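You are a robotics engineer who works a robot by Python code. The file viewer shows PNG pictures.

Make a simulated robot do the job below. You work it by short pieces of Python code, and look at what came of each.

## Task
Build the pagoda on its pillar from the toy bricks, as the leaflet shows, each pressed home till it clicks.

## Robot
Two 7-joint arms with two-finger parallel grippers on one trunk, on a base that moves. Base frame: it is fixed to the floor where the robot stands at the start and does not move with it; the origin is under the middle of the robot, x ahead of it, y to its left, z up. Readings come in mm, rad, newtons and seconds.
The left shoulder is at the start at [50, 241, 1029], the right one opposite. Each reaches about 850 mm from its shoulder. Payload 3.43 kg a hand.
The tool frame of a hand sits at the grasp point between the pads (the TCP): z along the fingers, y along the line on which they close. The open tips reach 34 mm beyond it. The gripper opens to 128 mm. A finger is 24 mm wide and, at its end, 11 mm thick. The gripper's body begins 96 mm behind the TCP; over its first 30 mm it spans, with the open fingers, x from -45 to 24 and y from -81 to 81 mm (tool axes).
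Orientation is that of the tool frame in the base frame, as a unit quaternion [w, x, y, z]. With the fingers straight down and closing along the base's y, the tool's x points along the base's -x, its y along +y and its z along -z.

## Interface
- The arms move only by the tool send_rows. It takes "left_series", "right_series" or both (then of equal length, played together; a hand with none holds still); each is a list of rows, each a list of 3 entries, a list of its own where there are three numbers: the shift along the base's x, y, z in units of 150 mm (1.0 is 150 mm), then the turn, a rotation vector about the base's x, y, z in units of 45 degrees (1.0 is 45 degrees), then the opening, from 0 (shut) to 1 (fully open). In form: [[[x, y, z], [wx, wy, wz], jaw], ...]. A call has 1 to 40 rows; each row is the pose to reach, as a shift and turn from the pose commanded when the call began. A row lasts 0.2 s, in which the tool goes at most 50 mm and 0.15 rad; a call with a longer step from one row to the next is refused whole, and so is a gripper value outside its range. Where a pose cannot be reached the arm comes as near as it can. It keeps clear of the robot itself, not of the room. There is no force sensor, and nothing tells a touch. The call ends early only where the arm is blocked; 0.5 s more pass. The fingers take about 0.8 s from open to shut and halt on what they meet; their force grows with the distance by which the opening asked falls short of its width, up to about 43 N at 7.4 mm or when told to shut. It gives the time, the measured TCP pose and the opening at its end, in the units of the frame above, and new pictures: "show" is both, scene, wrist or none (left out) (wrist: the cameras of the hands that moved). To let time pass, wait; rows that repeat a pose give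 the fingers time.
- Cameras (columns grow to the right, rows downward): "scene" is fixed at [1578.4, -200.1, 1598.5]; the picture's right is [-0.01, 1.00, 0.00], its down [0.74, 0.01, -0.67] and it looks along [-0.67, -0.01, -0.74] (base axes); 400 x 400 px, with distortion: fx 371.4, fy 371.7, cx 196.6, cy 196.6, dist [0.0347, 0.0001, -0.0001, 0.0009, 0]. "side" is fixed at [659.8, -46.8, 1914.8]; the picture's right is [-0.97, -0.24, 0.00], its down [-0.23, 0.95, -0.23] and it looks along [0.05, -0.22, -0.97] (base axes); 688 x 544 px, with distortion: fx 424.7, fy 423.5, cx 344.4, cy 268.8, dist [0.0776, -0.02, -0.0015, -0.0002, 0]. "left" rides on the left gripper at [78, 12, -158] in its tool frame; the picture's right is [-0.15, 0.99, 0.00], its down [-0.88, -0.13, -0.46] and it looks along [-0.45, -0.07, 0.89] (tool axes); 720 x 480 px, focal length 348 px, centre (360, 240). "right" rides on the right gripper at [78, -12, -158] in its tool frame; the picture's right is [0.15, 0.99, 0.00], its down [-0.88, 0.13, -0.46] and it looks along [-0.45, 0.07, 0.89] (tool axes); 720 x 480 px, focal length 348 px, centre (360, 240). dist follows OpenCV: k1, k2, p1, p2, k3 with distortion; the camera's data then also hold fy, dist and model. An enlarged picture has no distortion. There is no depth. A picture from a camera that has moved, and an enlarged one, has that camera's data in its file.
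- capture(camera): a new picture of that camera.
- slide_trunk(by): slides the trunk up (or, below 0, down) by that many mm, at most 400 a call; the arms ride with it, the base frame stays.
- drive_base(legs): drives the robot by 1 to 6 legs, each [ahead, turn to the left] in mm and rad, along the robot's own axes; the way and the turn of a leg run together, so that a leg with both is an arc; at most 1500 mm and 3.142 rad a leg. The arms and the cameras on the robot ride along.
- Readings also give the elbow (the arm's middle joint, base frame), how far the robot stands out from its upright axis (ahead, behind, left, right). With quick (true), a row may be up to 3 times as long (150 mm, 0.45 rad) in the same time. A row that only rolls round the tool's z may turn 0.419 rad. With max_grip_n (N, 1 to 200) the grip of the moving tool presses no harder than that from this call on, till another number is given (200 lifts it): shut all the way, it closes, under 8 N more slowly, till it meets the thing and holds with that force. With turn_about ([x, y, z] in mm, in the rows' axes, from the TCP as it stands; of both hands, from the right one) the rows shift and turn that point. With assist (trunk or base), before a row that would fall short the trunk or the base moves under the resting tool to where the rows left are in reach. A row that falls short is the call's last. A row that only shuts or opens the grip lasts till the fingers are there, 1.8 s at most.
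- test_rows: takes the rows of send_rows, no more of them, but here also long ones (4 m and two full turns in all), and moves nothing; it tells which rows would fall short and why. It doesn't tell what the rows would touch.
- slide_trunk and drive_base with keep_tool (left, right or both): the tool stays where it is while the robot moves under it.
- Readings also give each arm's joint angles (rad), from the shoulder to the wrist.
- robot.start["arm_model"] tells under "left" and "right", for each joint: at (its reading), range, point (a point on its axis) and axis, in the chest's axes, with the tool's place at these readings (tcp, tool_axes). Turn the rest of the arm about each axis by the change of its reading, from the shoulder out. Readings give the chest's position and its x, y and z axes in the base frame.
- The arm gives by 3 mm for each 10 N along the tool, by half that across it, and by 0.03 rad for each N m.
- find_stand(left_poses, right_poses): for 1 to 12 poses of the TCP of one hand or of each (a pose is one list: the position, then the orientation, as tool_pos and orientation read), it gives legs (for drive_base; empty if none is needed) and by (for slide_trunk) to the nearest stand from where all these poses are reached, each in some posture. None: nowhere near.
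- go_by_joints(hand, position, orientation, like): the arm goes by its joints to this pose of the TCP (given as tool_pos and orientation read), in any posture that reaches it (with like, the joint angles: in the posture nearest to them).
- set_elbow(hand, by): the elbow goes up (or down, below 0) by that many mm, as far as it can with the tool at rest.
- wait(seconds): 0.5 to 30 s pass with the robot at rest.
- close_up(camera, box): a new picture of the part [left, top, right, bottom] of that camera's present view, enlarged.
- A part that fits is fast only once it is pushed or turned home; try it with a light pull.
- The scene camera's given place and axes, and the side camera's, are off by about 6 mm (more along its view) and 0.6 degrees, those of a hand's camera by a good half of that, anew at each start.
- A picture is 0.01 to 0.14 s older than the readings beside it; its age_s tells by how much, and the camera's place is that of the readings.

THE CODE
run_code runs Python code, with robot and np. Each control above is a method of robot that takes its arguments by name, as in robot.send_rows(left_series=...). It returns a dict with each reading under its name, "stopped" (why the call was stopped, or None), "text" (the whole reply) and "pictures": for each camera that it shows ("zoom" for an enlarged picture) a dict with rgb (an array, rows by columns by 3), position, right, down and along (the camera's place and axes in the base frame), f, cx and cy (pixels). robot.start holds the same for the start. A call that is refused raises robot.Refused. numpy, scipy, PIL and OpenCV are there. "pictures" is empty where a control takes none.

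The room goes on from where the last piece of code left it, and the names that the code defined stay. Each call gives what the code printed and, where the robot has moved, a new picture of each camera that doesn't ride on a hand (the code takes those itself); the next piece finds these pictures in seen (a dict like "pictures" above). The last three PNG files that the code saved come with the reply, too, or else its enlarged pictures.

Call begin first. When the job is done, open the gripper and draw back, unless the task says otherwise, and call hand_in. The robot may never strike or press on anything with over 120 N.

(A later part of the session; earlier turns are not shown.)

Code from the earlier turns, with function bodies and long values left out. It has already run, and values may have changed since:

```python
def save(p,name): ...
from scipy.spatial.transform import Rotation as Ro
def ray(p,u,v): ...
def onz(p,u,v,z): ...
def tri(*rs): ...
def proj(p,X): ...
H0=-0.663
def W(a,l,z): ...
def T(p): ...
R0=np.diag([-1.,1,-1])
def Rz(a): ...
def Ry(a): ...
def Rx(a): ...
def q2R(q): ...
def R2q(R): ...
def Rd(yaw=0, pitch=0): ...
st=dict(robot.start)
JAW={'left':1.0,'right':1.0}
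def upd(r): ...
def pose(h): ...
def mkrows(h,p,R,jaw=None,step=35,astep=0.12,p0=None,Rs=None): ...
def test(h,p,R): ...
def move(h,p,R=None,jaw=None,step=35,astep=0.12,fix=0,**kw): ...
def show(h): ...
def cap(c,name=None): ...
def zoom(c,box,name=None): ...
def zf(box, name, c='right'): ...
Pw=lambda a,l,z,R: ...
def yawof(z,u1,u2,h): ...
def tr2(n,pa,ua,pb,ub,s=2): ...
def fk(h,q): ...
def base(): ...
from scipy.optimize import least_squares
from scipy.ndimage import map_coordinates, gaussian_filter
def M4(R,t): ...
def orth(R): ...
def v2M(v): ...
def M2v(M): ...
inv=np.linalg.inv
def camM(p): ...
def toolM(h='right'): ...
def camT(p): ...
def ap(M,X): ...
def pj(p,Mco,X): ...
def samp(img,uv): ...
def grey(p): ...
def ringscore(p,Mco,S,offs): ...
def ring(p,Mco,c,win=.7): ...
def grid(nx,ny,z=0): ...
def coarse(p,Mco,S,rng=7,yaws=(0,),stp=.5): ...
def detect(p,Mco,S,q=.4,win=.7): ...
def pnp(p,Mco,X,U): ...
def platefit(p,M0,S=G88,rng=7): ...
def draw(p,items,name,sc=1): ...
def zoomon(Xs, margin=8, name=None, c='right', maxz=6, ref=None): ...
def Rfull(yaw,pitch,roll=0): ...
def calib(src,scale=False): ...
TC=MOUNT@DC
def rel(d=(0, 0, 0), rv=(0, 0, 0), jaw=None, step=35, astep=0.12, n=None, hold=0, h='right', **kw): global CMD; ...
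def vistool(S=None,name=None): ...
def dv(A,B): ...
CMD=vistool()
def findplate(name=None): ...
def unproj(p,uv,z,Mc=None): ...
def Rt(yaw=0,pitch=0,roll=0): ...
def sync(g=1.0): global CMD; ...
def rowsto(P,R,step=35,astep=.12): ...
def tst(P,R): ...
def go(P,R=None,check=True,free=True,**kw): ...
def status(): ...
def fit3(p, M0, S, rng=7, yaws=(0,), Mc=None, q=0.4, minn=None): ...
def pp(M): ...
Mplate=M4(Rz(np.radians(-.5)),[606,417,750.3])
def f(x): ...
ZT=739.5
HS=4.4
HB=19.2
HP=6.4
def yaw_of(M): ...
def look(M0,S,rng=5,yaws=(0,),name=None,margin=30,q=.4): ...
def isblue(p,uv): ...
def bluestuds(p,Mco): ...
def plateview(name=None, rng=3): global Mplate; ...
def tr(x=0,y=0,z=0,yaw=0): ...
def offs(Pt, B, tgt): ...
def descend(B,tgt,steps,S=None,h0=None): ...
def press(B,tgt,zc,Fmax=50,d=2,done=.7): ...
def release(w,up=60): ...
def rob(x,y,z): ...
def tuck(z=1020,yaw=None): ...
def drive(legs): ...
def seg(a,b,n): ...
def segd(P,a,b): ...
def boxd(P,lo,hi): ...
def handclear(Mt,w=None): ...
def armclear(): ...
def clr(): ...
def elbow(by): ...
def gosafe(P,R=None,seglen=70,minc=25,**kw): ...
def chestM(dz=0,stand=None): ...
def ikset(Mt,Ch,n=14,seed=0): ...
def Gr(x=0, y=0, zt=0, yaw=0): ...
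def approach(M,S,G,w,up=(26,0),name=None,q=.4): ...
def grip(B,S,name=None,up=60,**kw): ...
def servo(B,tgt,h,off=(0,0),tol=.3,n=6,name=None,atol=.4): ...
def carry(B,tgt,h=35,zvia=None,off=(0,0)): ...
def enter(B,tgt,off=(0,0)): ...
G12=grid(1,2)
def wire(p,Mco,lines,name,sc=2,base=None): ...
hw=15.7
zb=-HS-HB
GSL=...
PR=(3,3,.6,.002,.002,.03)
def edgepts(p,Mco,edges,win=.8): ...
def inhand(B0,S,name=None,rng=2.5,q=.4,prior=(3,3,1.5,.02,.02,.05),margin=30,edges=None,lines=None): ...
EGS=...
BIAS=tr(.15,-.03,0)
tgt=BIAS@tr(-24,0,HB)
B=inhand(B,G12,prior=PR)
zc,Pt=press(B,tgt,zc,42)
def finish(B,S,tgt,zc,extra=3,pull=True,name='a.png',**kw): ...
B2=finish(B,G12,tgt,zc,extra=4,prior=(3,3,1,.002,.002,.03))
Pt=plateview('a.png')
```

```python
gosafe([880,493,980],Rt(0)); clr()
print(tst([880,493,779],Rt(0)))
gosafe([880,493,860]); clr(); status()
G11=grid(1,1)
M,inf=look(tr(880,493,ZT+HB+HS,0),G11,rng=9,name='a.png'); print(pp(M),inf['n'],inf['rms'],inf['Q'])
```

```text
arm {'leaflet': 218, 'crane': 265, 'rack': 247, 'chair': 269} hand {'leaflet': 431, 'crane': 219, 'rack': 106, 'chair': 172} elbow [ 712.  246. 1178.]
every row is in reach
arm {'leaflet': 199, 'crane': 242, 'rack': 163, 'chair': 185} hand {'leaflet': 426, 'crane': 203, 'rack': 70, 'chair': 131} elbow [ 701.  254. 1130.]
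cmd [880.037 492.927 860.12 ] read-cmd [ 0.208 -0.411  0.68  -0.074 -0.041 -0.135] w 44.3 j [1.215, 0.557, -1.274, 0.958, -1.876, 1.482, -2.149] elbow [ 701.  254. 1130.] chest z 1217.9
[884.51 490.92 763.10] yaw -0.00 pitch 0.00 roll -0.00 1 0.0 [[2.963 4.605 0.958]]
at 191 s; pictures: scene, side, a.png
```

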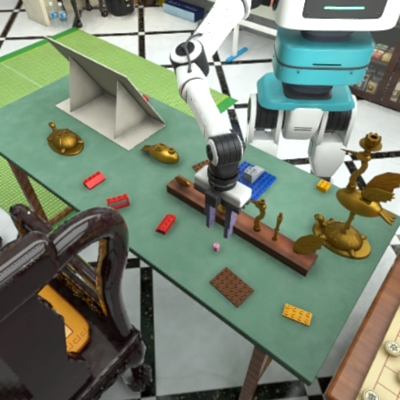

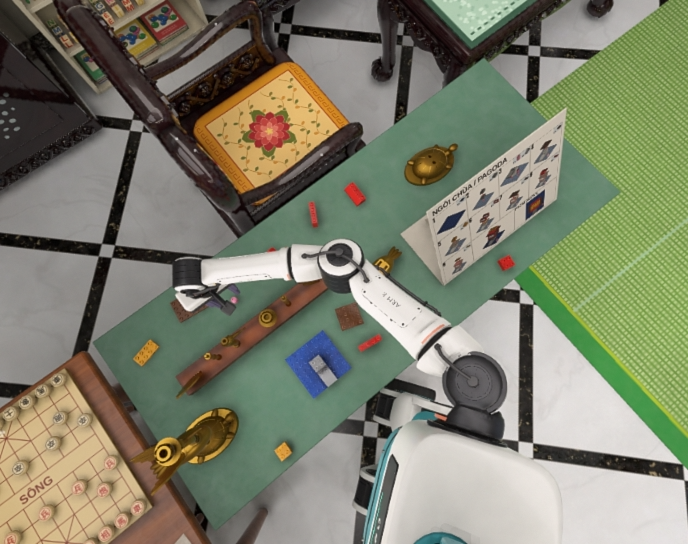

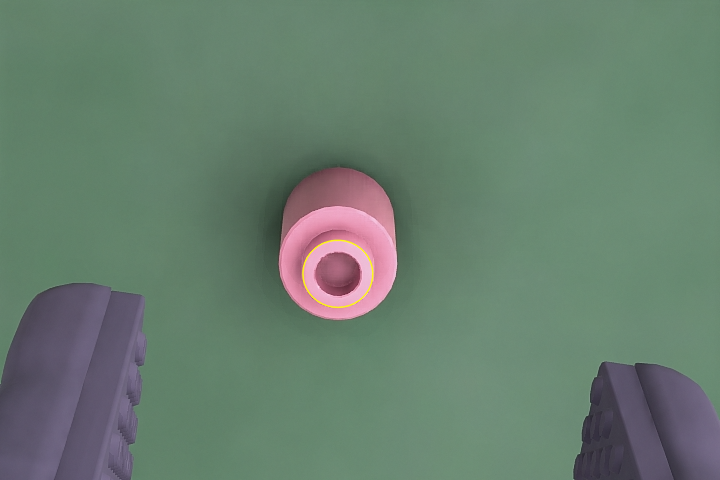

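```python
def circ(r,z,a0=0,a1=360): return [(r*np.cos(t),r*np.sin(t),z) for t in np.radians(np.linspace(a0,a1,25))]
PL=[circ(7.75,-HS),circ(7.75,zb,100,260)]
M,B=approach(M,G11,Gr(zt=-(HB+HS)+7.5),30)
print(pp(M4(R0,[0,0,0])@B),CMD[2,3],toolM()[2,3]); clr()
PR1=(3,3,.01,.001,.001,.001)
rel(jaw=0,hold=1); B=inhand(B,G11,prior=PR1)
rel((0,0,60),step=20); B=inhand(B,G11,'a.png',prior=PR1,lines=PL)
```

```text
to grasp [  0.206   0.336 -25.191   0.175  -0.069   0.256] n 1 0.0 {'leaflet': 205, 'crane': 241, 'rack': 124, 'chair': 155}
to grasp [ 0.206 -0.125 -0.494  0.096 -0.078 -0.42 ] n 1 0.0 {'leaflet': 214, 'crane': 238, 'rack': 106, 'chair': 147}
[0.23 -0.10 -18.39] yaw -0.42 pitch -0.08 roll 0.10 781.3747138026008 779.4000000000002
arm {'leaflet': 214, 'crane': 238, 'rack': 106, 'chair': 147} hand {'leaflet': 431, 'crane': 210, 'rack': 46, 'chair': 125} elbow [ 688.  282. 1099.]
inhand [-0.30 -0.20 -18.39] yaw -0.42 pitch -0.08 roll 0.10 n 1 rms 0.00 edge 0 0.00 w 14.2
inhand [-0.31 -0.18 -18.39] yaw -0.42 pitch -0.08 roll 0.10 n 1 rms 0.00 edge 0 0.00 w 14.2
at 196 s; pictures: scene, side, a.png
```

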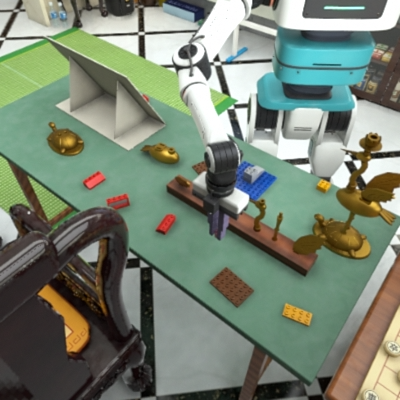

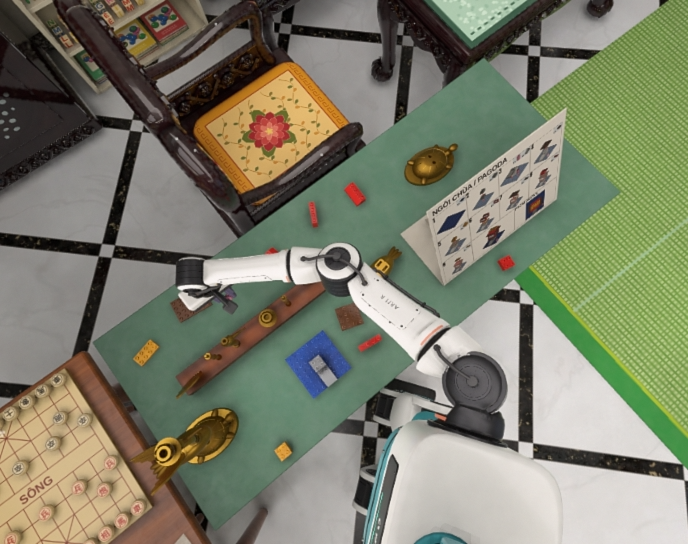

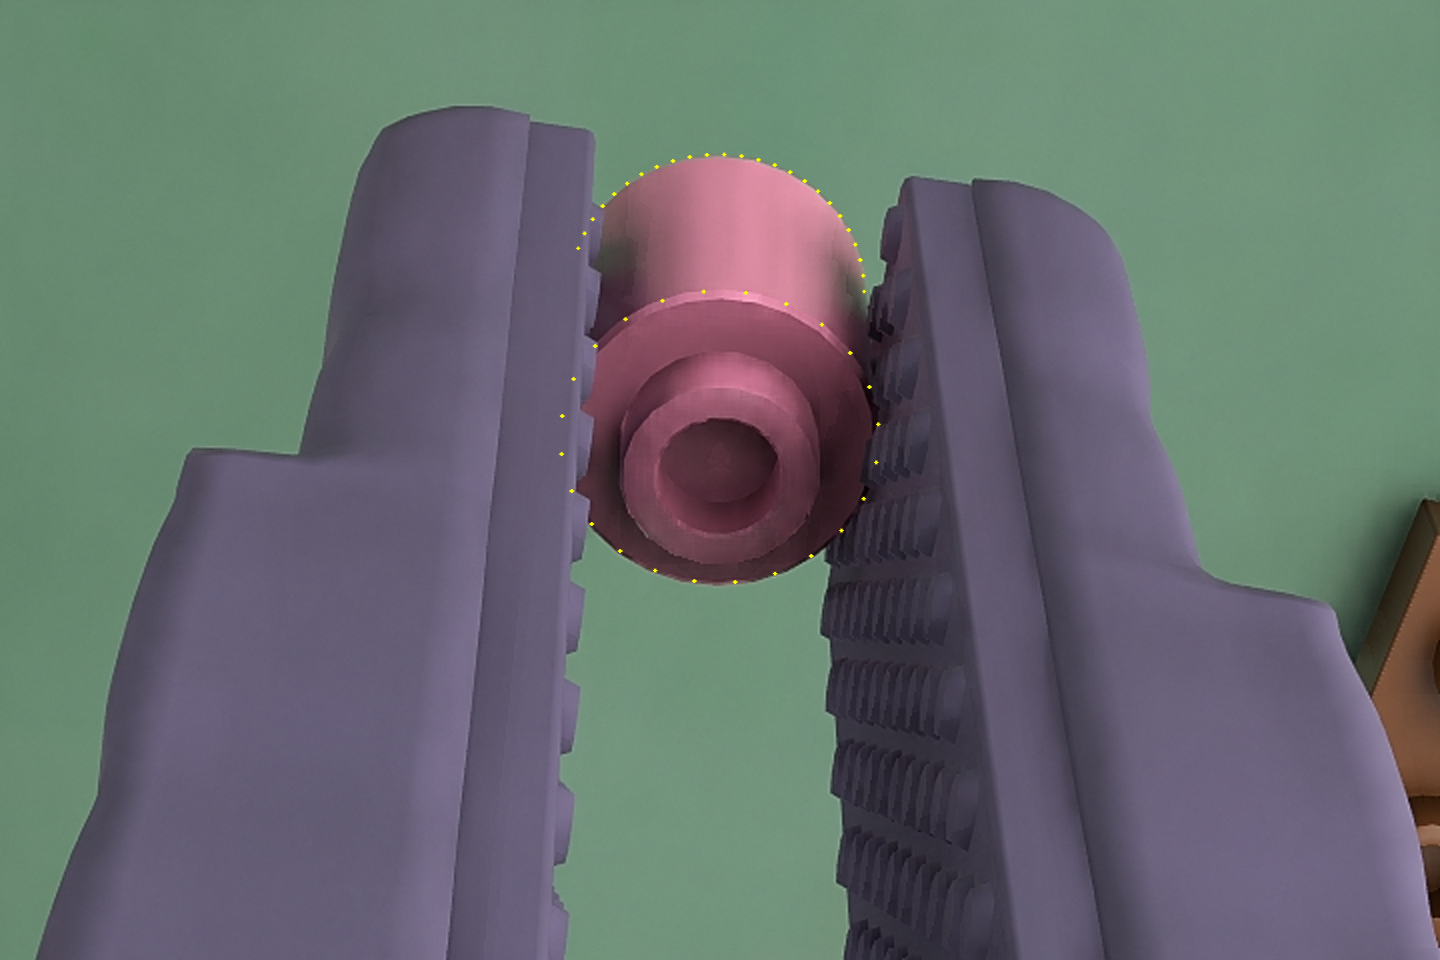

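```python
gosafe([880,491,985]); gosafe([700,420,985],Rt(0)); clr()
drive([(-110,0)]); clr()
tgt=BIAS@tr(-40,-56,HB)
gosafe([606,400,900],Rt(0)); Pt=plateview(rng=6); Pt=plateview(); print(pp(Mplate))
carry(B,tgt,30,900); status()
Pt=servo(B,tgt,30,n=1,tol=.8)
B=inhand(B,G11,prior=PR1)
Pt=servo(B,tgt,8,name='a.png',n=3,tol=.4)
```

```text
arm {'leaflet': 122, 'crane': 240, 'rack': 269, 'chair': 376} hand {'leaflet': 333, 'crane': 167, 'rack': 86, 'chair': 333} elbow [ 696.  126. 1170.]
base [133.3 329.3  35.5]
arm {'leaflet': 121, 'crane': 295, 'rack': 312, 'chair': 457} hand {'leaflet': 274, 'crane': 225, 'rack': 163, 'chair': 418} elbow [ 607.   61. 1170.]
[604.33 417.86 750.30] yaw -0.65 pitch 0.00 roll 0.00
arm {'leaflet': 85, 'crane': 246, 'rack': 210, 'chair': 442} hand {'leaflet': 270, 'crane': 217, 'rack': 166, 'chair': 436} elbow [ 588.   65. 1102.]
cmd [564.178 362.612 818.03 ] read-cmd [-0.053  0.656  0.77  -0.063  0.073  0.031] w 14.2 j [0.941, 0.916, -1.384, 2.009, -2.047, 1.445, -1.431] elbow [ 588.   65. 1102.] chest z 1219.1
  off [ 0.087  1.78  -0.13  -0.039 -0.023 -0.031] (25, np.float64(0.07))
  off [-0.299 -0.6   -0.66  -0.047 -0.021 -0.034] (25, np.float64(0.07))
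inhand [-0.33 -0.20 -18.39] yaw -0.42 pitch -0.08 roll 0.10 n 1 rms 0.00 edge 0 0.00 w 14.2
  off [-0.314 -0.616 21.334 -0.045 -0.025 -0.034] (25, np.float64(0.07))
  off [ 0.446 -0.499 -0.628 -0.121  0.01  -0.017] (26, np.float64(0.06))
  off [-0.325  0.329  0.342 -0.043 -0.019 -0.046] (25, np.float64(0.08))
at 210 s; pictures: scene, side, a.png
```

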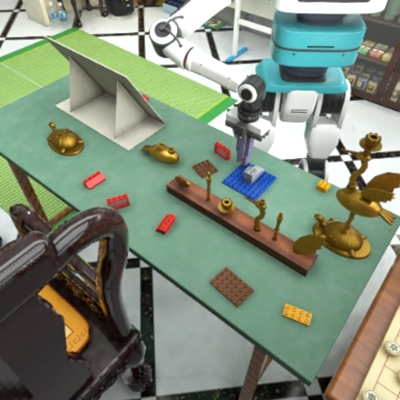

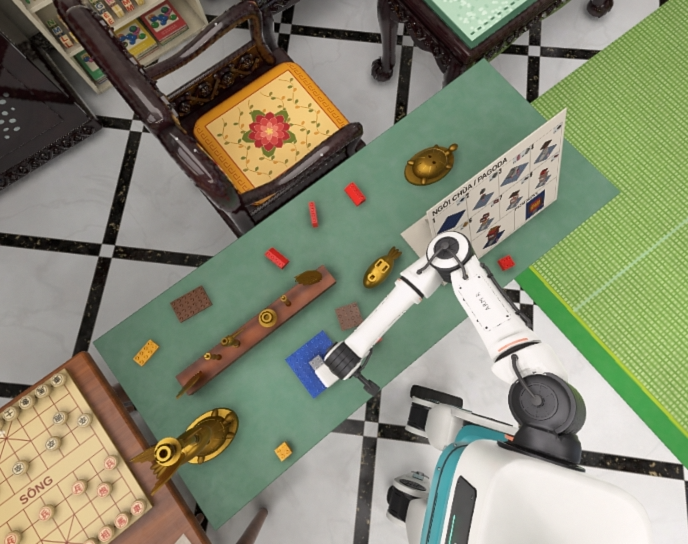

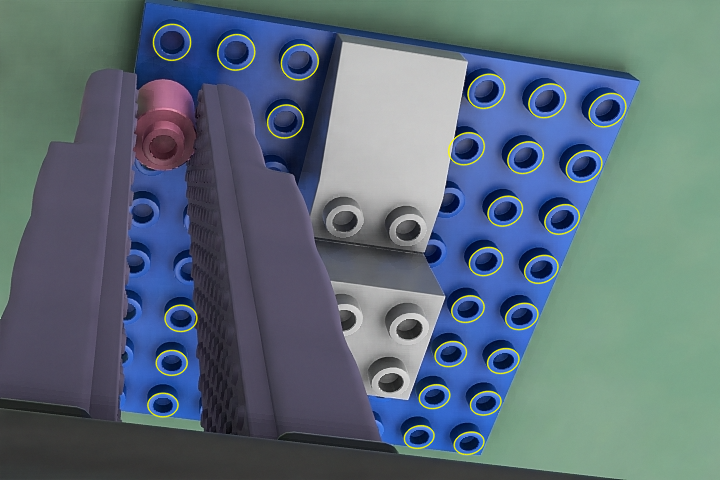

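```python
zc,Pt=enter(B,tgt)
zc,Pt=press(B,tgt,zc,30,d=1.5,done=.9)
B2=inhand(B,G11,'a.png',prior=PR1,lines=PL); print(offs(Pt,B2,tgt))
```

```text
off [-0.339  0.3    2.833 -0.059  0.015 -0.044] (25, np.float64(0.06))
  off [ 0.47  -0.454  0.296 -0.085 -0.024 -0.04 ] (26, np.float64(0.08))
  off [-0.316  0.401  0.142 -0.063  0.004 -0.036] (25, np.float64(0.08))
  off [ 0.333 -0.409  0.094 -0.083 -0.03  -0.031] (26, np.float64(0.07))
  off [-0.402  0.285  0.08  -0.071  0.006 -0.048] (25, np.float64(0.06))
cmd h 3.7 tool-based off [-0.241  0.348  4.209 -0.081 -0.025 -0.047] F~2 plate [604.4 417.4] (26, np.float64(0.07))
cmd h 1.7 tool-based off [-0.152  0.37   2.774 -0.069 -0.042 -0.042] F~4 plate [604.7 417.4] (26, np.float64(0.07))
cmd h 0.2 tool-based off [-0.18   0.369  2.761 -0.087 -0.112 -0.041] F~9 (26, np.float64(0.07))
cmd h -1.3 tool-based off [-0.177  0.388  2.784 -0.109 -0.097 -0.031] F~14 (26, np.float64(0.08))
cmd h -2.8 tool-based off [-0.188  0.418  2.749 -0.148 -0.154 -0.044] F~19 (26, np.float64(0.07))
cmd h -4.3 tool-based off [-0.217  0.442  2.779 -0.177 -0.163 -0.04 ] F~24 (26, np.float64(0.08))
cmd h -5.8 tool-based off [-0.238  0.492  2.77  -0.234 -0.233 -0.031] F~29 (26, np.float64(0.07))
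cmd h -7.3 tool-based off [-0.217  0.549  2.74  -0.265 -0.254 -0.019] F~34 (26, np.float64(0.07))
inhand [-0.33 -0.18 -18.39] yaw -0.42 pitch -0.08 roll 0.10 n 1 rms 0.00 edge 0 0.00 w 14.2
[-0.218  0.566  2.74  -0.265 -0.254 -0.019]
at 216 s; pictures: scene, side, a.png
```

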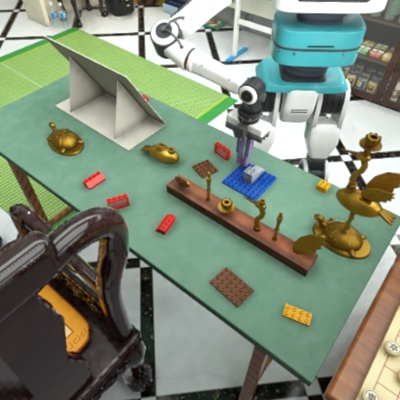

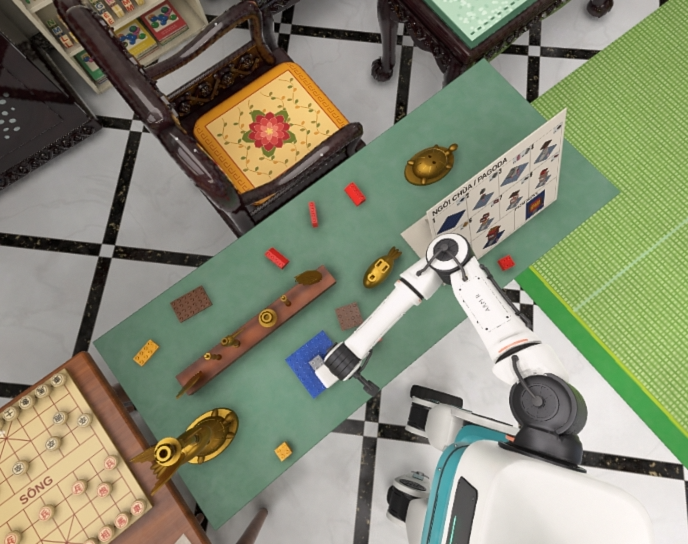

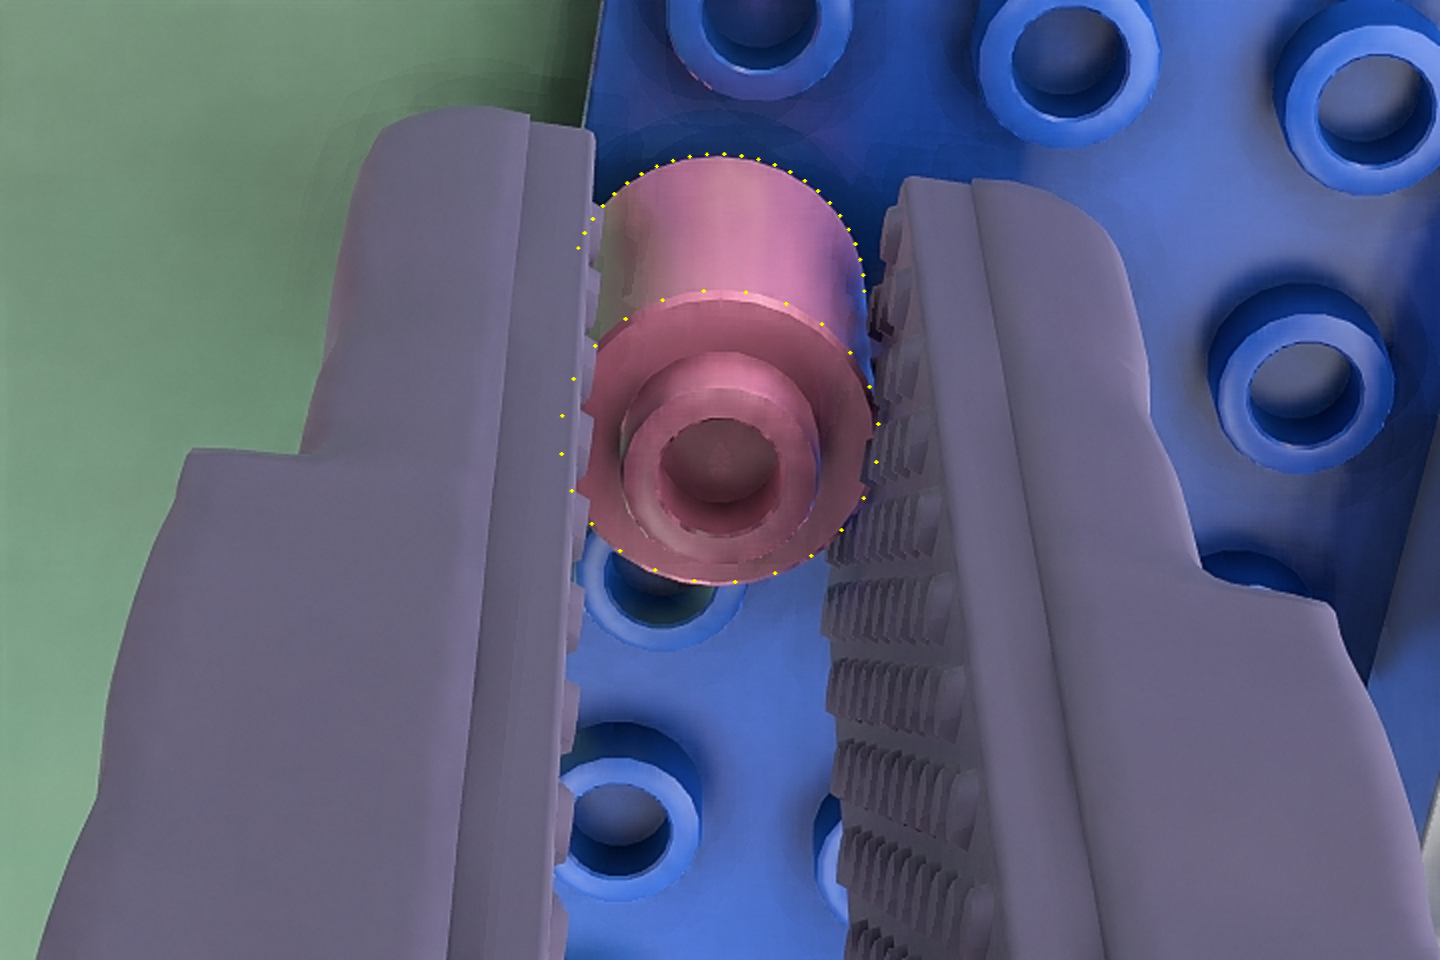

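```python
def relpath(pts,rv=(0,0,0),h='right'):
    global CMD
    rw=Rz(H0)@np.array(rv,float)
    rows=[[list(map(float,Rz(H0)@np.array(d,float)/150)),list(map(float,rw/(np.pi/4))),float(JAW[h])] for d in pts]
    r=upd(robot.send_rows(right_series=rows))
    CMD=M4(Ro.from_rotvec(rv).as_matrix()@CMD[:3,:3],CMD[:3,3]+np.array(pts[-1],float)); return r
def fine(B,tgt,h=5.6,off=(0,0),tol=.15,n=6,side=(-.8,.8),atol=.35):
    want=tr(off[0],off[1],h)@tgt; Rp=Mplate[:3,:3]
    for i in range(n+1):
        Pt=plateview(); o=offs(Pt,B,want); print('  fine',o,plateview.n)
        if i==n or (i>0 and np.abs(o[:2]).max()<tol and abs(o[2])<.7 and np.abs(o[3:5]).max()<atol and abs(o[5])<.2): break
        rv=-np.radians(o[3:])*np.where(np.abs(o[3:])>[atol*.7,atol*.7,.12],.6,0)
        lever=(inv(Pt)[:3,3]-(inv(Pt)@B)[:3,3])
        d=Rp@(-o[:3]*(1 if i else [.5,.5,1])+np.cross(rv,lever))
        a_=d+[side[0],side[1],3.5]; b_=d+[0,0,2.5]
        relpath([a_,a_,b_,b_,d],Rp@rv)
    return Pt
rel((0,0,6-zc),step=4)
Pt=fine(B,tgt)
```

```text
fine [ 0.036 -0.588  0.404 -0.065 -0.028  0.018] (26, np.float64(0.08))
  fine [-0.075  0.055 -0.324 -0.1   -0.007  0.01 ] (26, np.float64(0.07))
at 218 s; pictures: scene, side, 505_zoom.png, 507_zoom.png
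```

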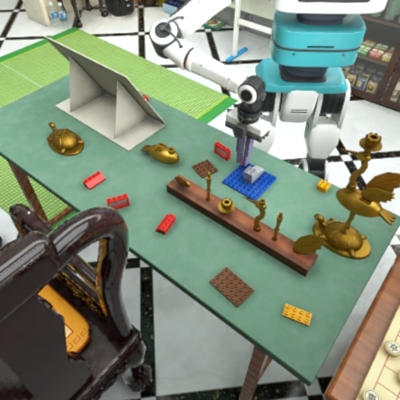

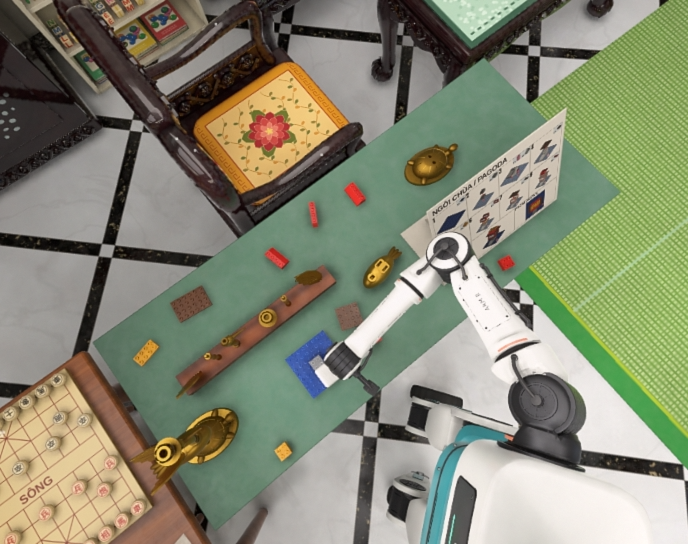

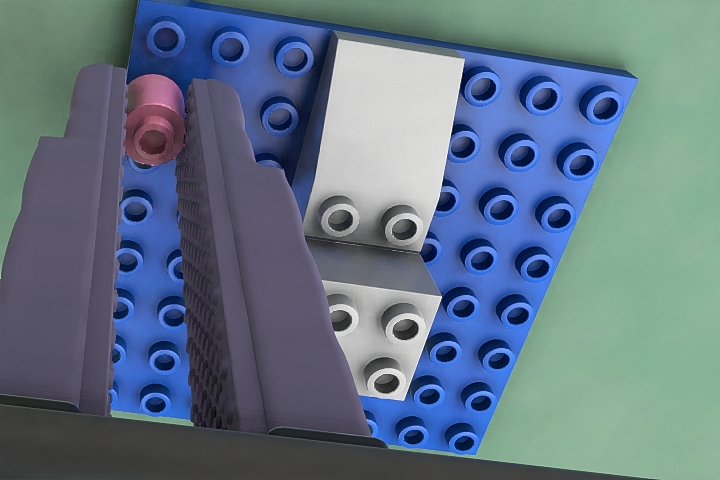

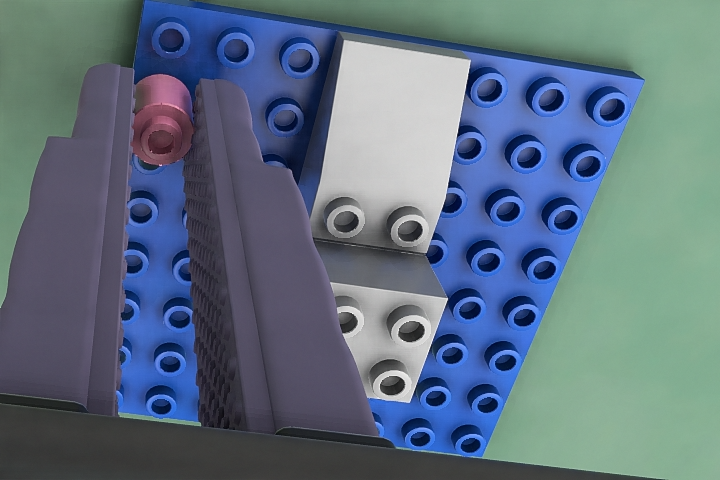

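```python
Pt=fine(B,tgt,h=5,off=(.55,0))
zc,Pt=descend(B,tgt,[2,1.5,1.5,1.5],h0=offs(Pt,B,tgt)[2])
```

```text
fine [-0.637  0.073  0.347 -0.118  0.018  0.007] (26, np.float64(0.07))
  fine [-0.755  0.102  0.579 -0.108  0.008  0.003] (26, np.float64(0.06))
  fine [ 0.693 -0.171 -0.546 -0.091 -0.022  0.01 ] (26, np.float64(0.07))
  fine [-0.461 -0.305 -0.019 -0.109 -0.001 -0.001] (26, np.float64(0.06))
  fine [ 0.258  0.471 -0.045 -0.109  0.006 -0.   ] (25, np.float64(0.08))
  fine [ 0.159 -0.519 -0.698 -0.113 -0.006 -0.007] (26, np.float64(0.07))
  fine [-0.493  0.299  0.886 -0.106 -0.003  0.009] (25, np.float64(0.06))
cmd h 3.9 tool-based off [ 0.098  0.305  3.711 -0.089 -0.004  0.022] F~-1 plate [605.4 417.1] (26, np.float64(0.07))
cmd h 2.4 tool-based off [ 0.427  0.192  2.25  -0.082 -0.058  0.125] F~-0 plate [605.  417.5] (26, np.float64(0.07))
cmd h 0.9 tool-based off [ 0.455  0.198  1.706 -0.065 -0.029  0.131] F~3 plate [604.9 417.7] (25, np.float64(0.07))
cmd h -0.6 tool-based off [ 0.463  0.217  1.049 -0.101 -0.037  0.132] F~6 plate [604.7 417.3] (24, np.float64(0.06))
at 228 s; pictures: scene, side, 526_zoom.png, 528_zoom.png, 530_zoom.png
```

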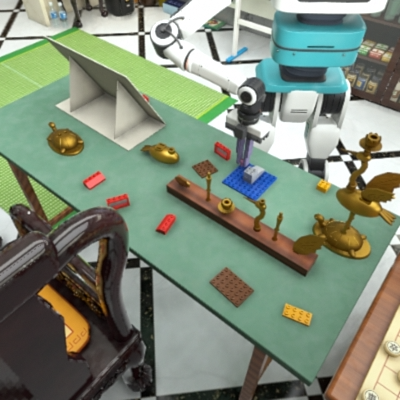

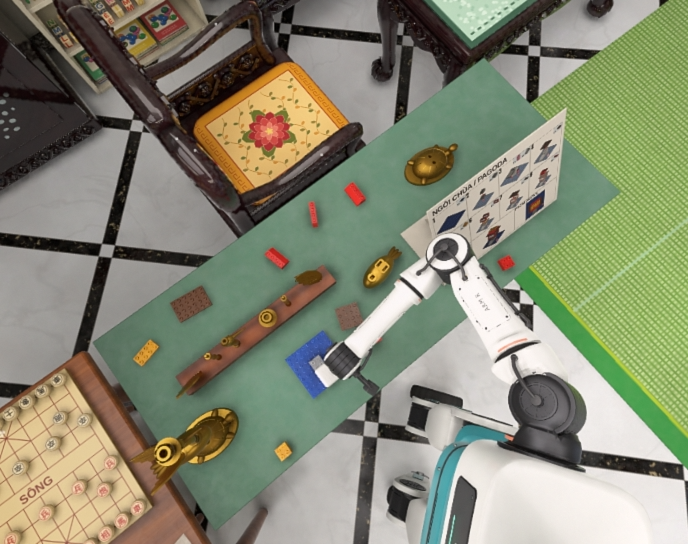

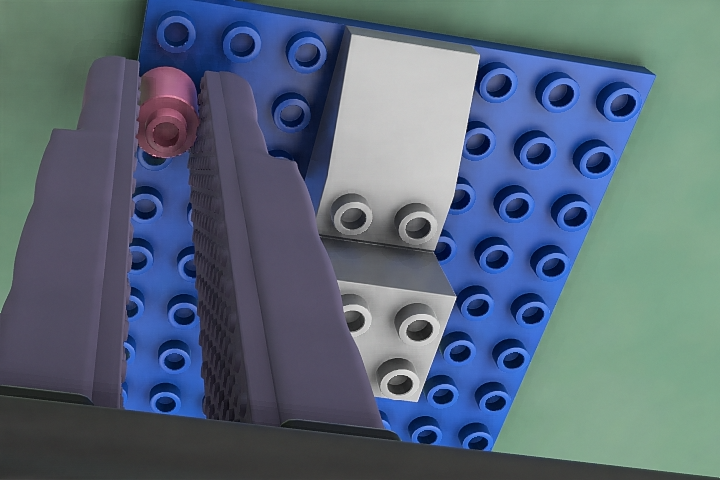

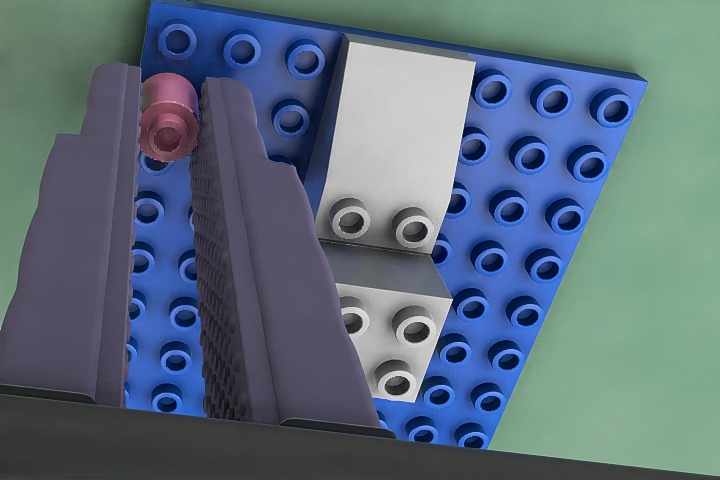

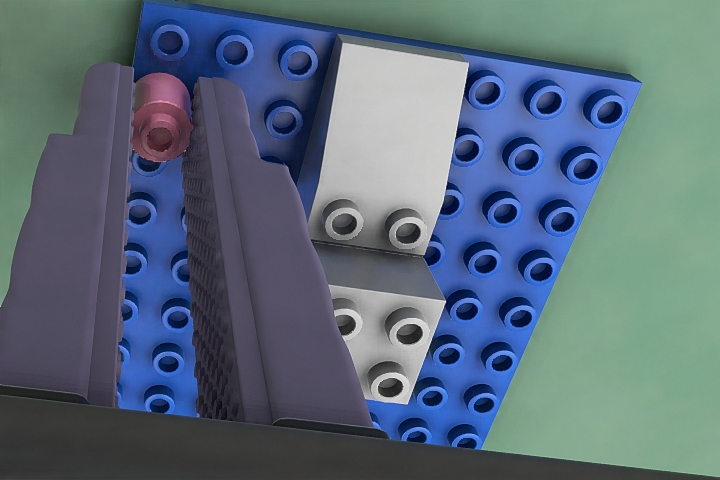

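```python
zc,Pt=descend(B,tgt,[1.5,1.5,1.5,1.5,1.5],h0=zc)
B2=inhand(B,G11,'a.png',prior=PR1,lines=PL); print(offs(Pt,B2,tgt))
```

```text
cmd h -2.1 tool-based off [ 0.455  0.218 -0.242 -0.106 -0.018  0.147] F~6 plate [604.9 417.4] (23, np.float64(0.08))
cmd h -3.6 tool-based off [ 0.463  0.221 -1.35  -0.099 -0.037  0.153] F~8 plate [605.1 417.8] (23, np.float64(0.06))
cmd h -5.1 tool-based off [ 0.451  0.233 -1.405 -0.1   -0.038  0.146] F~12 plate [605.2 418. ] (23, np.float64(0.06))
cmd h -6.6 tool-based off [ 0.463  0.248 -1.423 -0.11  -0.038  0.149] F~17 plate [605.2 418.1] (23, np.float64(0.06))
cmd h -8.1 tool-based off [ 0.457  0.258 -1.433 -0.111 -0.049  0.166] F~22 plate [605.3 418.2] (23, np.float64(0.07))
inhand [-0.33 -0.18 -18.39] yaw -0.42 pitch -0.08 roll 0.10 n 1 rms 0.00 edge 0 0.00 w 14.2
[ 0.454  0.28  -1.433 -0.111 -0.049  0.166]
at 230 s; pictures: scene, side, a.png
```

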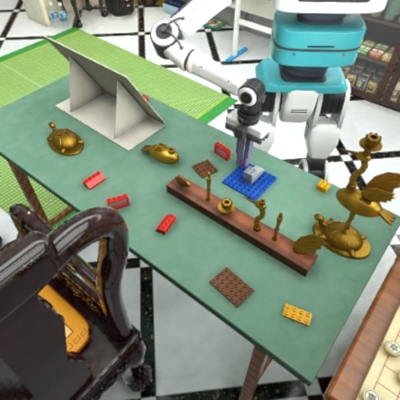

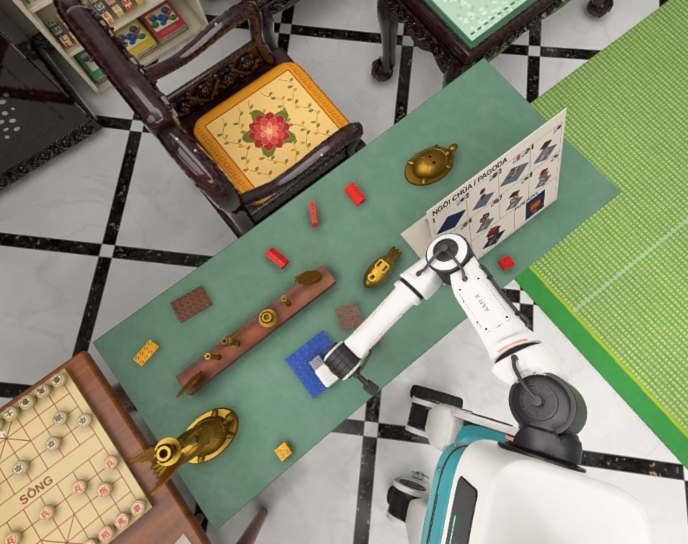

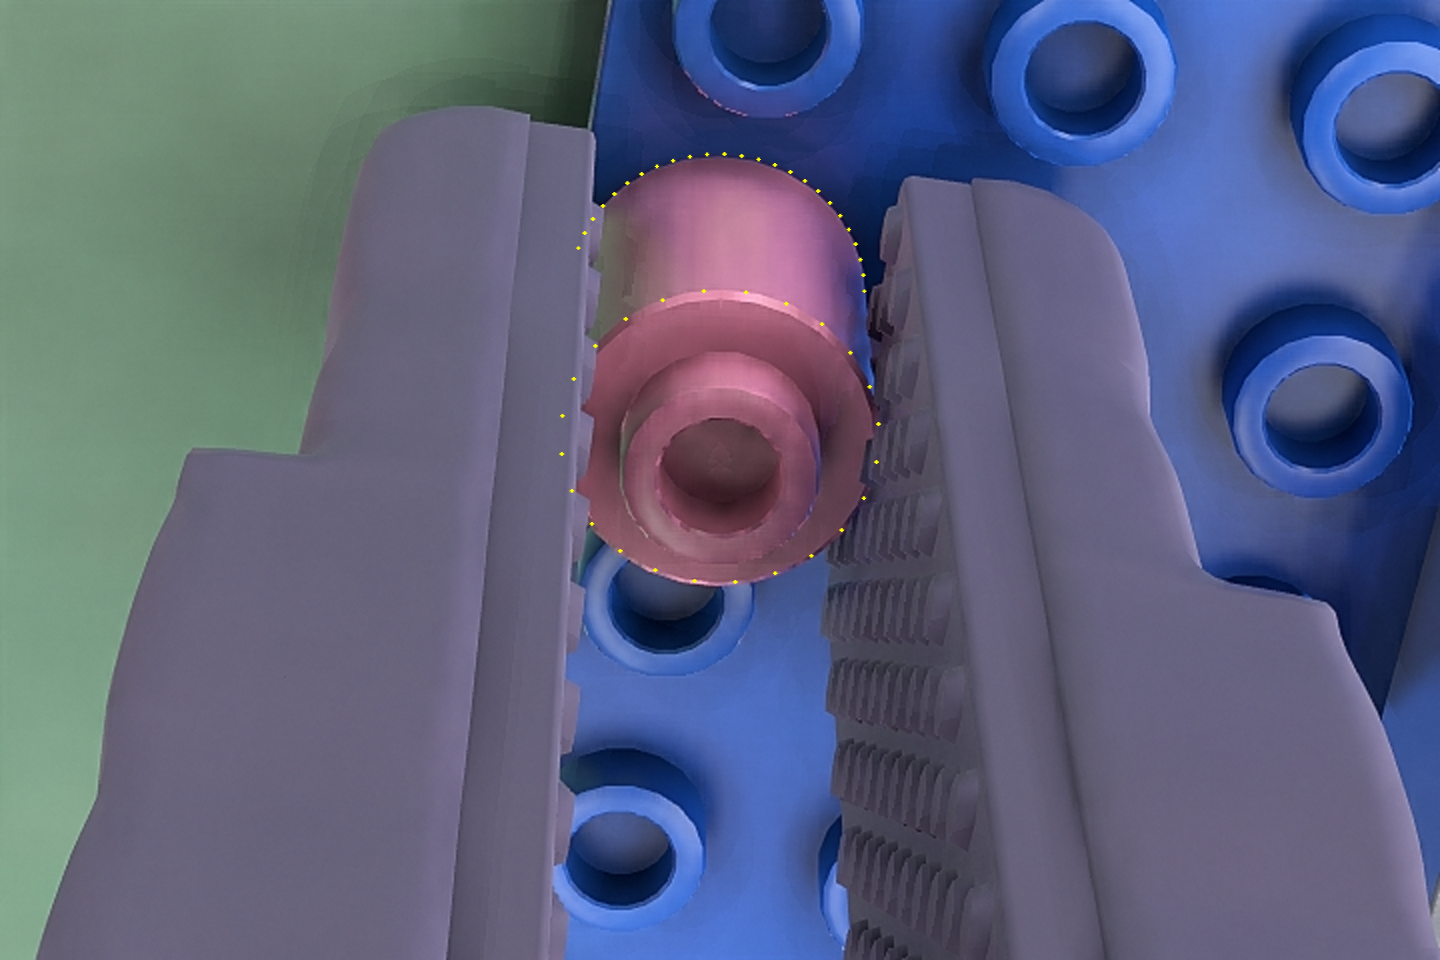

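```python
rel((0,0,-1.4-zc),step=4)
release(26,70)
Pt=plateview('b.png')
G44=grid(4,4)
gosafe([650,276,850],Rt(-20)); clr()
M,inf=look(tr(650,276,ZT+HP+HS,-20),G44,rng=7,yaws=(-2,0,2),name='a.png',margin=40); print(pp(M),inf['n'],inf['rms'])
Mf,e_=pnp(inf['p'],inf['Mco'],inf['X'],inf['U']); print('free',pp(camT(inf['p'])@Mf),e_)
```

```text
arm {'leaflet': 118, 'crane': 329, 'rack': 197, 'chair': 370} hand {'leaflet': 170, 'crane': 295, 'rack': 85, 'chair': 335} elbow [ 569.   -6. 1147.]
[651.97 272.33 750.30] yaw -19.59 pitch 0.00 roll 0.00 15 0.17
free [652.11 272.31 749.86] yaw -19.60 pitch 0.08 roll -0.08 0.10041451346777994
at 235 s; pictures: scene, side, b.png, a.png
```

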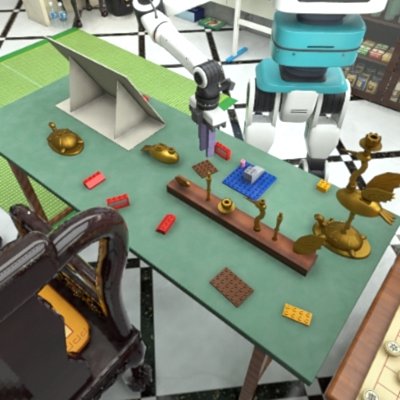

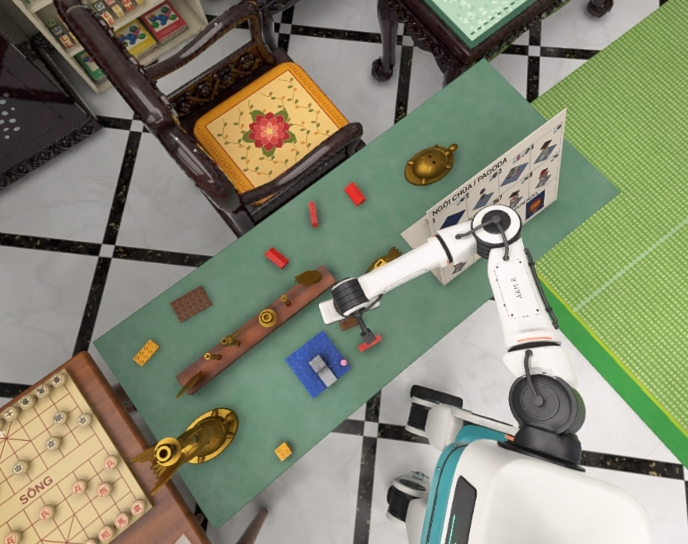

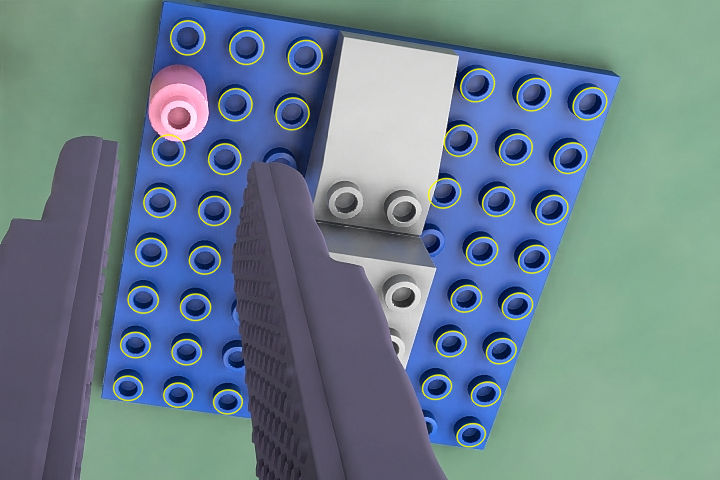

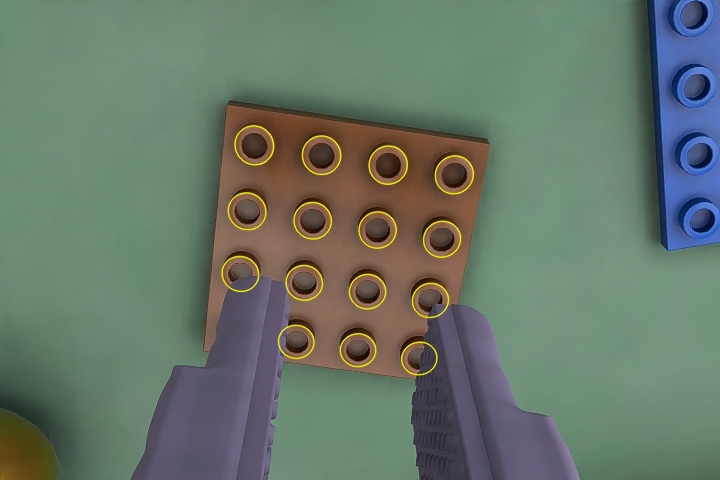

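```python
def partintool(M,S,name=None,prior=(5,5,3,.01,.01,.05),q=.5):
    M,inf=look(M,S,rng=4,q=q,name=name); p=inf['p']; M0=inf['Mco']; X,U=inf['X'],inf['U']
    s=least_squares(lambda v:np.r_[(pj(p,M0@v2M(v),X)-U).ravel()/.15,v/np.array(prior)],np.zeros(6),loss='soft_l1')
    return M,TC@M0@v2M(s.x),inf
def approach2(M,S,G,w,ups=(22,4,0),name=None,prior=(5,5,3,.01,.01,.05)):
    if abs(JAW['right']*128-w)>1: rel(jaw=w/128,hold=4)
    Dd=M@G; gosafe(Dd[:3,3]+[0,0,ups[0]],Dd[:3,:3],step=20)
    for u in list(ups[1:])+[None]:
        M,B,inf=partintool(M,S,name,prior); e=dv(G,inv(B)); print('to grasp (part axes)',e,'n',inf['n'],min(armclear().values()))
        if np.linalg.norm(e[:2])>5: raise RuntimeError('part is not where expected')
        if u is None: break
        Rp=M[:3,:3]; rv=np.radians(e[3:])*np.where(np.abs(e[3:])>[.25,.25,.15],.7,0)
        rel(Rp@(e[:3]*[.8,.8,1]+[0,0,u]),Rp@rv,step=10)
    return M,B
M,B=approach2(M,G44,Gr(zt=-(HP+HS)+.9),78,name='a.png'); clr()
```

```text
to grasp (part axes) [ -1.892  -0.36  -21.358   0.192  -0.241   0.399] n 16 103
to grasp (part axes) [ 0.321 -0.044 -4.544  0.065 -0.326 -0.113] n 16 99
to grasp (part axes) [ 0.662  0.337  0.403 -0.026  0.311 -0.111] n 16 99
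arm {'leaflet': 99, 'crane': 327, 'rack': 148, 'chair': 356} hand {'leaflet': 167, 'crane': 306, 'rack': 66, 'chair': 330} elbow [ 565.    3. 1124.]
at 239 s; pictures: scene, side, a.png
```

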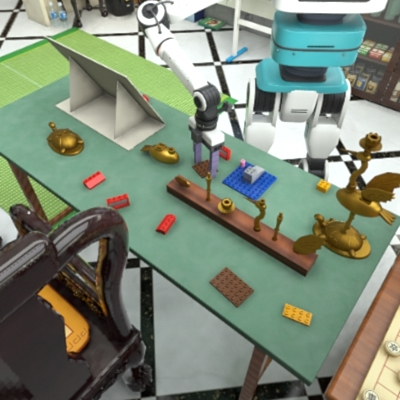

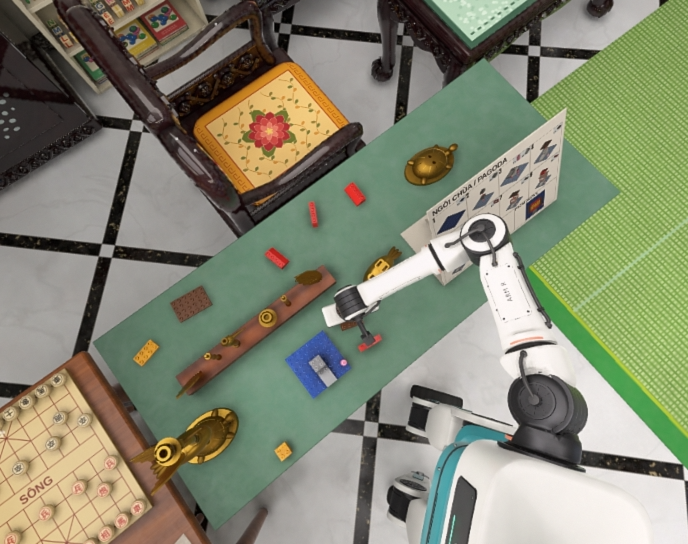

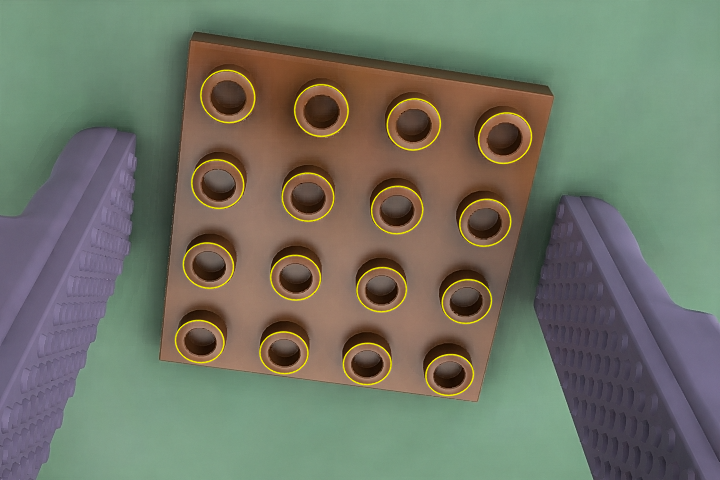

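```python
rel(jaw=0,hold=1); B=inhand(B,G44,margin=20)
rel((0,0,8),step=10); B=inhand(B,G44,margin=20)
rel((0,0,70),step=20); B=inhand(B,G44,'a.png',margin=20)
```

```text
inhand [0.56 -0.27 -23.39] yaw -0.13 pitch 0.41 roll -0.06 n 16 rms 0.14 edge 0 0.00 w 62.4
inhand [0.58 -0.27 -23.43] yaw -0.12 pitch 0.38 roll -0.04 n 16 rms 0.14 edge 0 0.00 w 62.4
inhand [0.57 -0.27 -23.41] yaw -0.12 pitch 0.40 roll -0.05 n 16 rms 0.13 edge 0 0.00 w 62.4
at 243 s; pictures: scene, side, a.png
```

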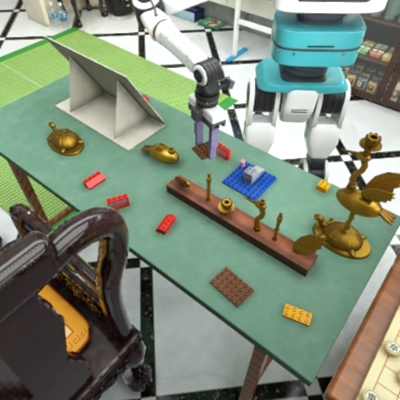

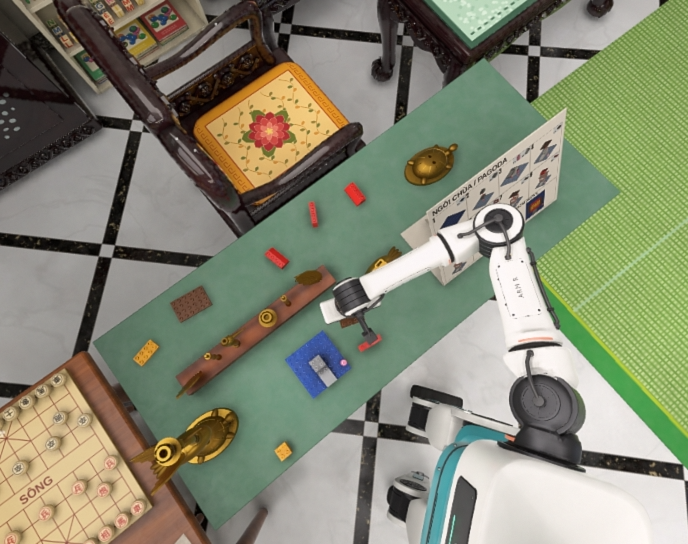

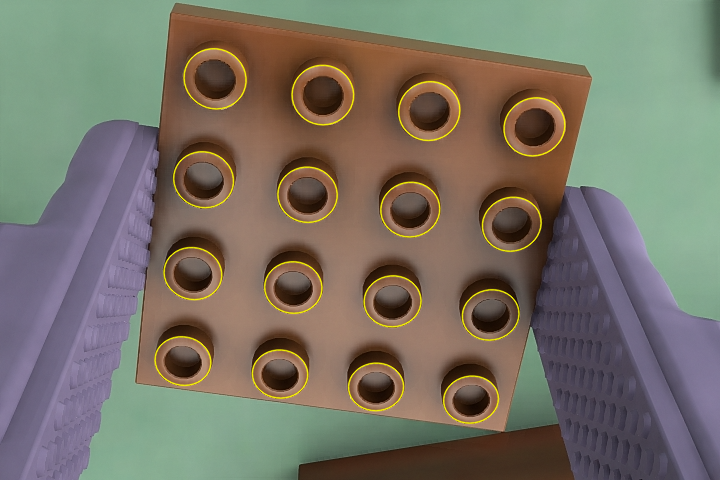

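```python
def align(B,tgt,h=5.4,off=(0,0),tol=.3,n=10,atol=.35,ytol=.2):
    want=tr(off[0],off[1],h)@tgt; Rp=Mplate[:3,:3]
    for i in range(n+1):
        Pt=plateview(); o=offs(Pt,B,want); print('  al',o.round(2),plateview.n[0])
        if i==n or (np.abs(o[:2]).max()<tol and abs(o[2])<.8 and np.abs(o[3:5]).max()<atol and abs(o[5])<ytol): break
        rv=-np.radians(o[3:])*np.where(np.abs(o[3:])>[atol*.8,atol*.8,ytol*.7],.5,0)
        lever=(inv(Pt)[:3,3]-(inv(Pt)@B)[:3,3])
        d=-o[:3]*np.where(np.abs(o[:3])>1.2,.9,.45)+np.cross(rv,lever)
        rel(Rp@d,Rp@rv,step=10)
    return Pt
def enter2(B,tgt,off=(0,0),tries=3,**kw):
    for k in range(tries):
        Pt=align(B,tgt,off=off,**kw); zc=offs(Pt,B,tgt)[2]
        zc,Pt=descend(B,tgt,[1.5,1.5,1.5],h0=zc)
        if offs(Pt,B,tgt)[2]<3.6: return zc,Pt
        print('not in; retry'); rel((0,0,5.6-zc),step=4)
    raise RuntimeError('did not enter')
tgt=BIAS@tr(0,0,2*HB+HP)
carry(B,tgt,30,880)
Pt=servo(B,tgt,30,n=1,tol=.8,name='b.png')
B=inhand(B,G44,margin=20)
Pt=servo(B,tgt,9,n=1,tol=.6)
zc,Pt=enter2(B,tgt)
zc,Pt=press(B,tgt,zc,36)
B2=inhand(B,G44,'a.png',margin=20); print(offs(Pt,B2,tgt))
```

```text
arm {'leaflet': 103, 'crane': 191, 'rack': 202, 'chair': 413} hand {'leaflet': 323, 'crane': 157, 'rack': 133, 'chair': 401} elbow [ 600.  118. 1108.]
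  off [ 1.816  0.175 -0.918  0.046 -0.03  -0.075] (21, np.float64(0.08))
  off [-0.82   0.185  0.464  0.102 -0.074 -0.06 ] (21, np.float64(0.07))
inhand [0.56 -0.26 -23.29] yaw -0.09 pitch 0.50 roll -0.06 n 16 rms 0.10 edge 0 0.00 w 62.4
  off [-0.751  0.159 21.56   0.106  0.085 -0.02 ] (21, np.float64(0.08))
  off [-0.438 -0.687  0.187  0.161 -0.01  -0.019] (21, np.float64(0.09))
  al [-0.42 -0.63  3.76  0.1   0.01 -0.01] 21
  al [ 0.48  0.36  0.43  0.07 -0.09 -0.04] 21
  al [ 0.29  0.46  0.44  0.09  0.05 -0.03] 21
  al [-0.54 -0.17 -0.56  0.12  0.02 -0.04] 18
  al [-0.64 -0.18 -0.61  0.09 -0.03 -0.03] 18
  al [ 0.23  0.29  0.32  0.12  0.03 -0.04] 21
cmd h 4.2 tool-based off [ 0.443  0.394  4.771  0.018  0.029 -0.051] F~2 plate [604.8 417.2] (21, np.float64(0.08))
cmd h 2.7 tool-based off [-0.099 -0.015  3.568  0.154 -0.125  0.076] F~3 plate [604.6 417.6] (18, np.float64(0.09))
cmd h 1.2 tool-based off [-0.113  0.036  3.455  0.093 -0.131  0.06 ] F~7 plate [604.6 417.7] (18, np.float64(0.09))
cmd h -0.8 tool-based off [-0.013  0.017  3.105  0.14  -0.036  0.064] F~13 (18, np.float64(0.06))
cmd h -2.8 tool-based off [-0.     0.099  1.14   0.039 -0.032  0.064] F~13 (18, np.float64(0.07))
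cmd h -4.8 tool-based off [-0.028  0.063 -0.012  0.064 -0.036  0.054] F~16 (18, np.float64(0.07))
inhand [0.56 -0.27 -23.30] yaw -0.08 pitch 0.51 roll -0.05 n 16 rms 0.09 edge 0 0.00 w 62.4
[-0.026  0.054 -0.017  0.075 -0.025  0.061]
at 253 s; pictures: scene, side, b.png, a.png
```

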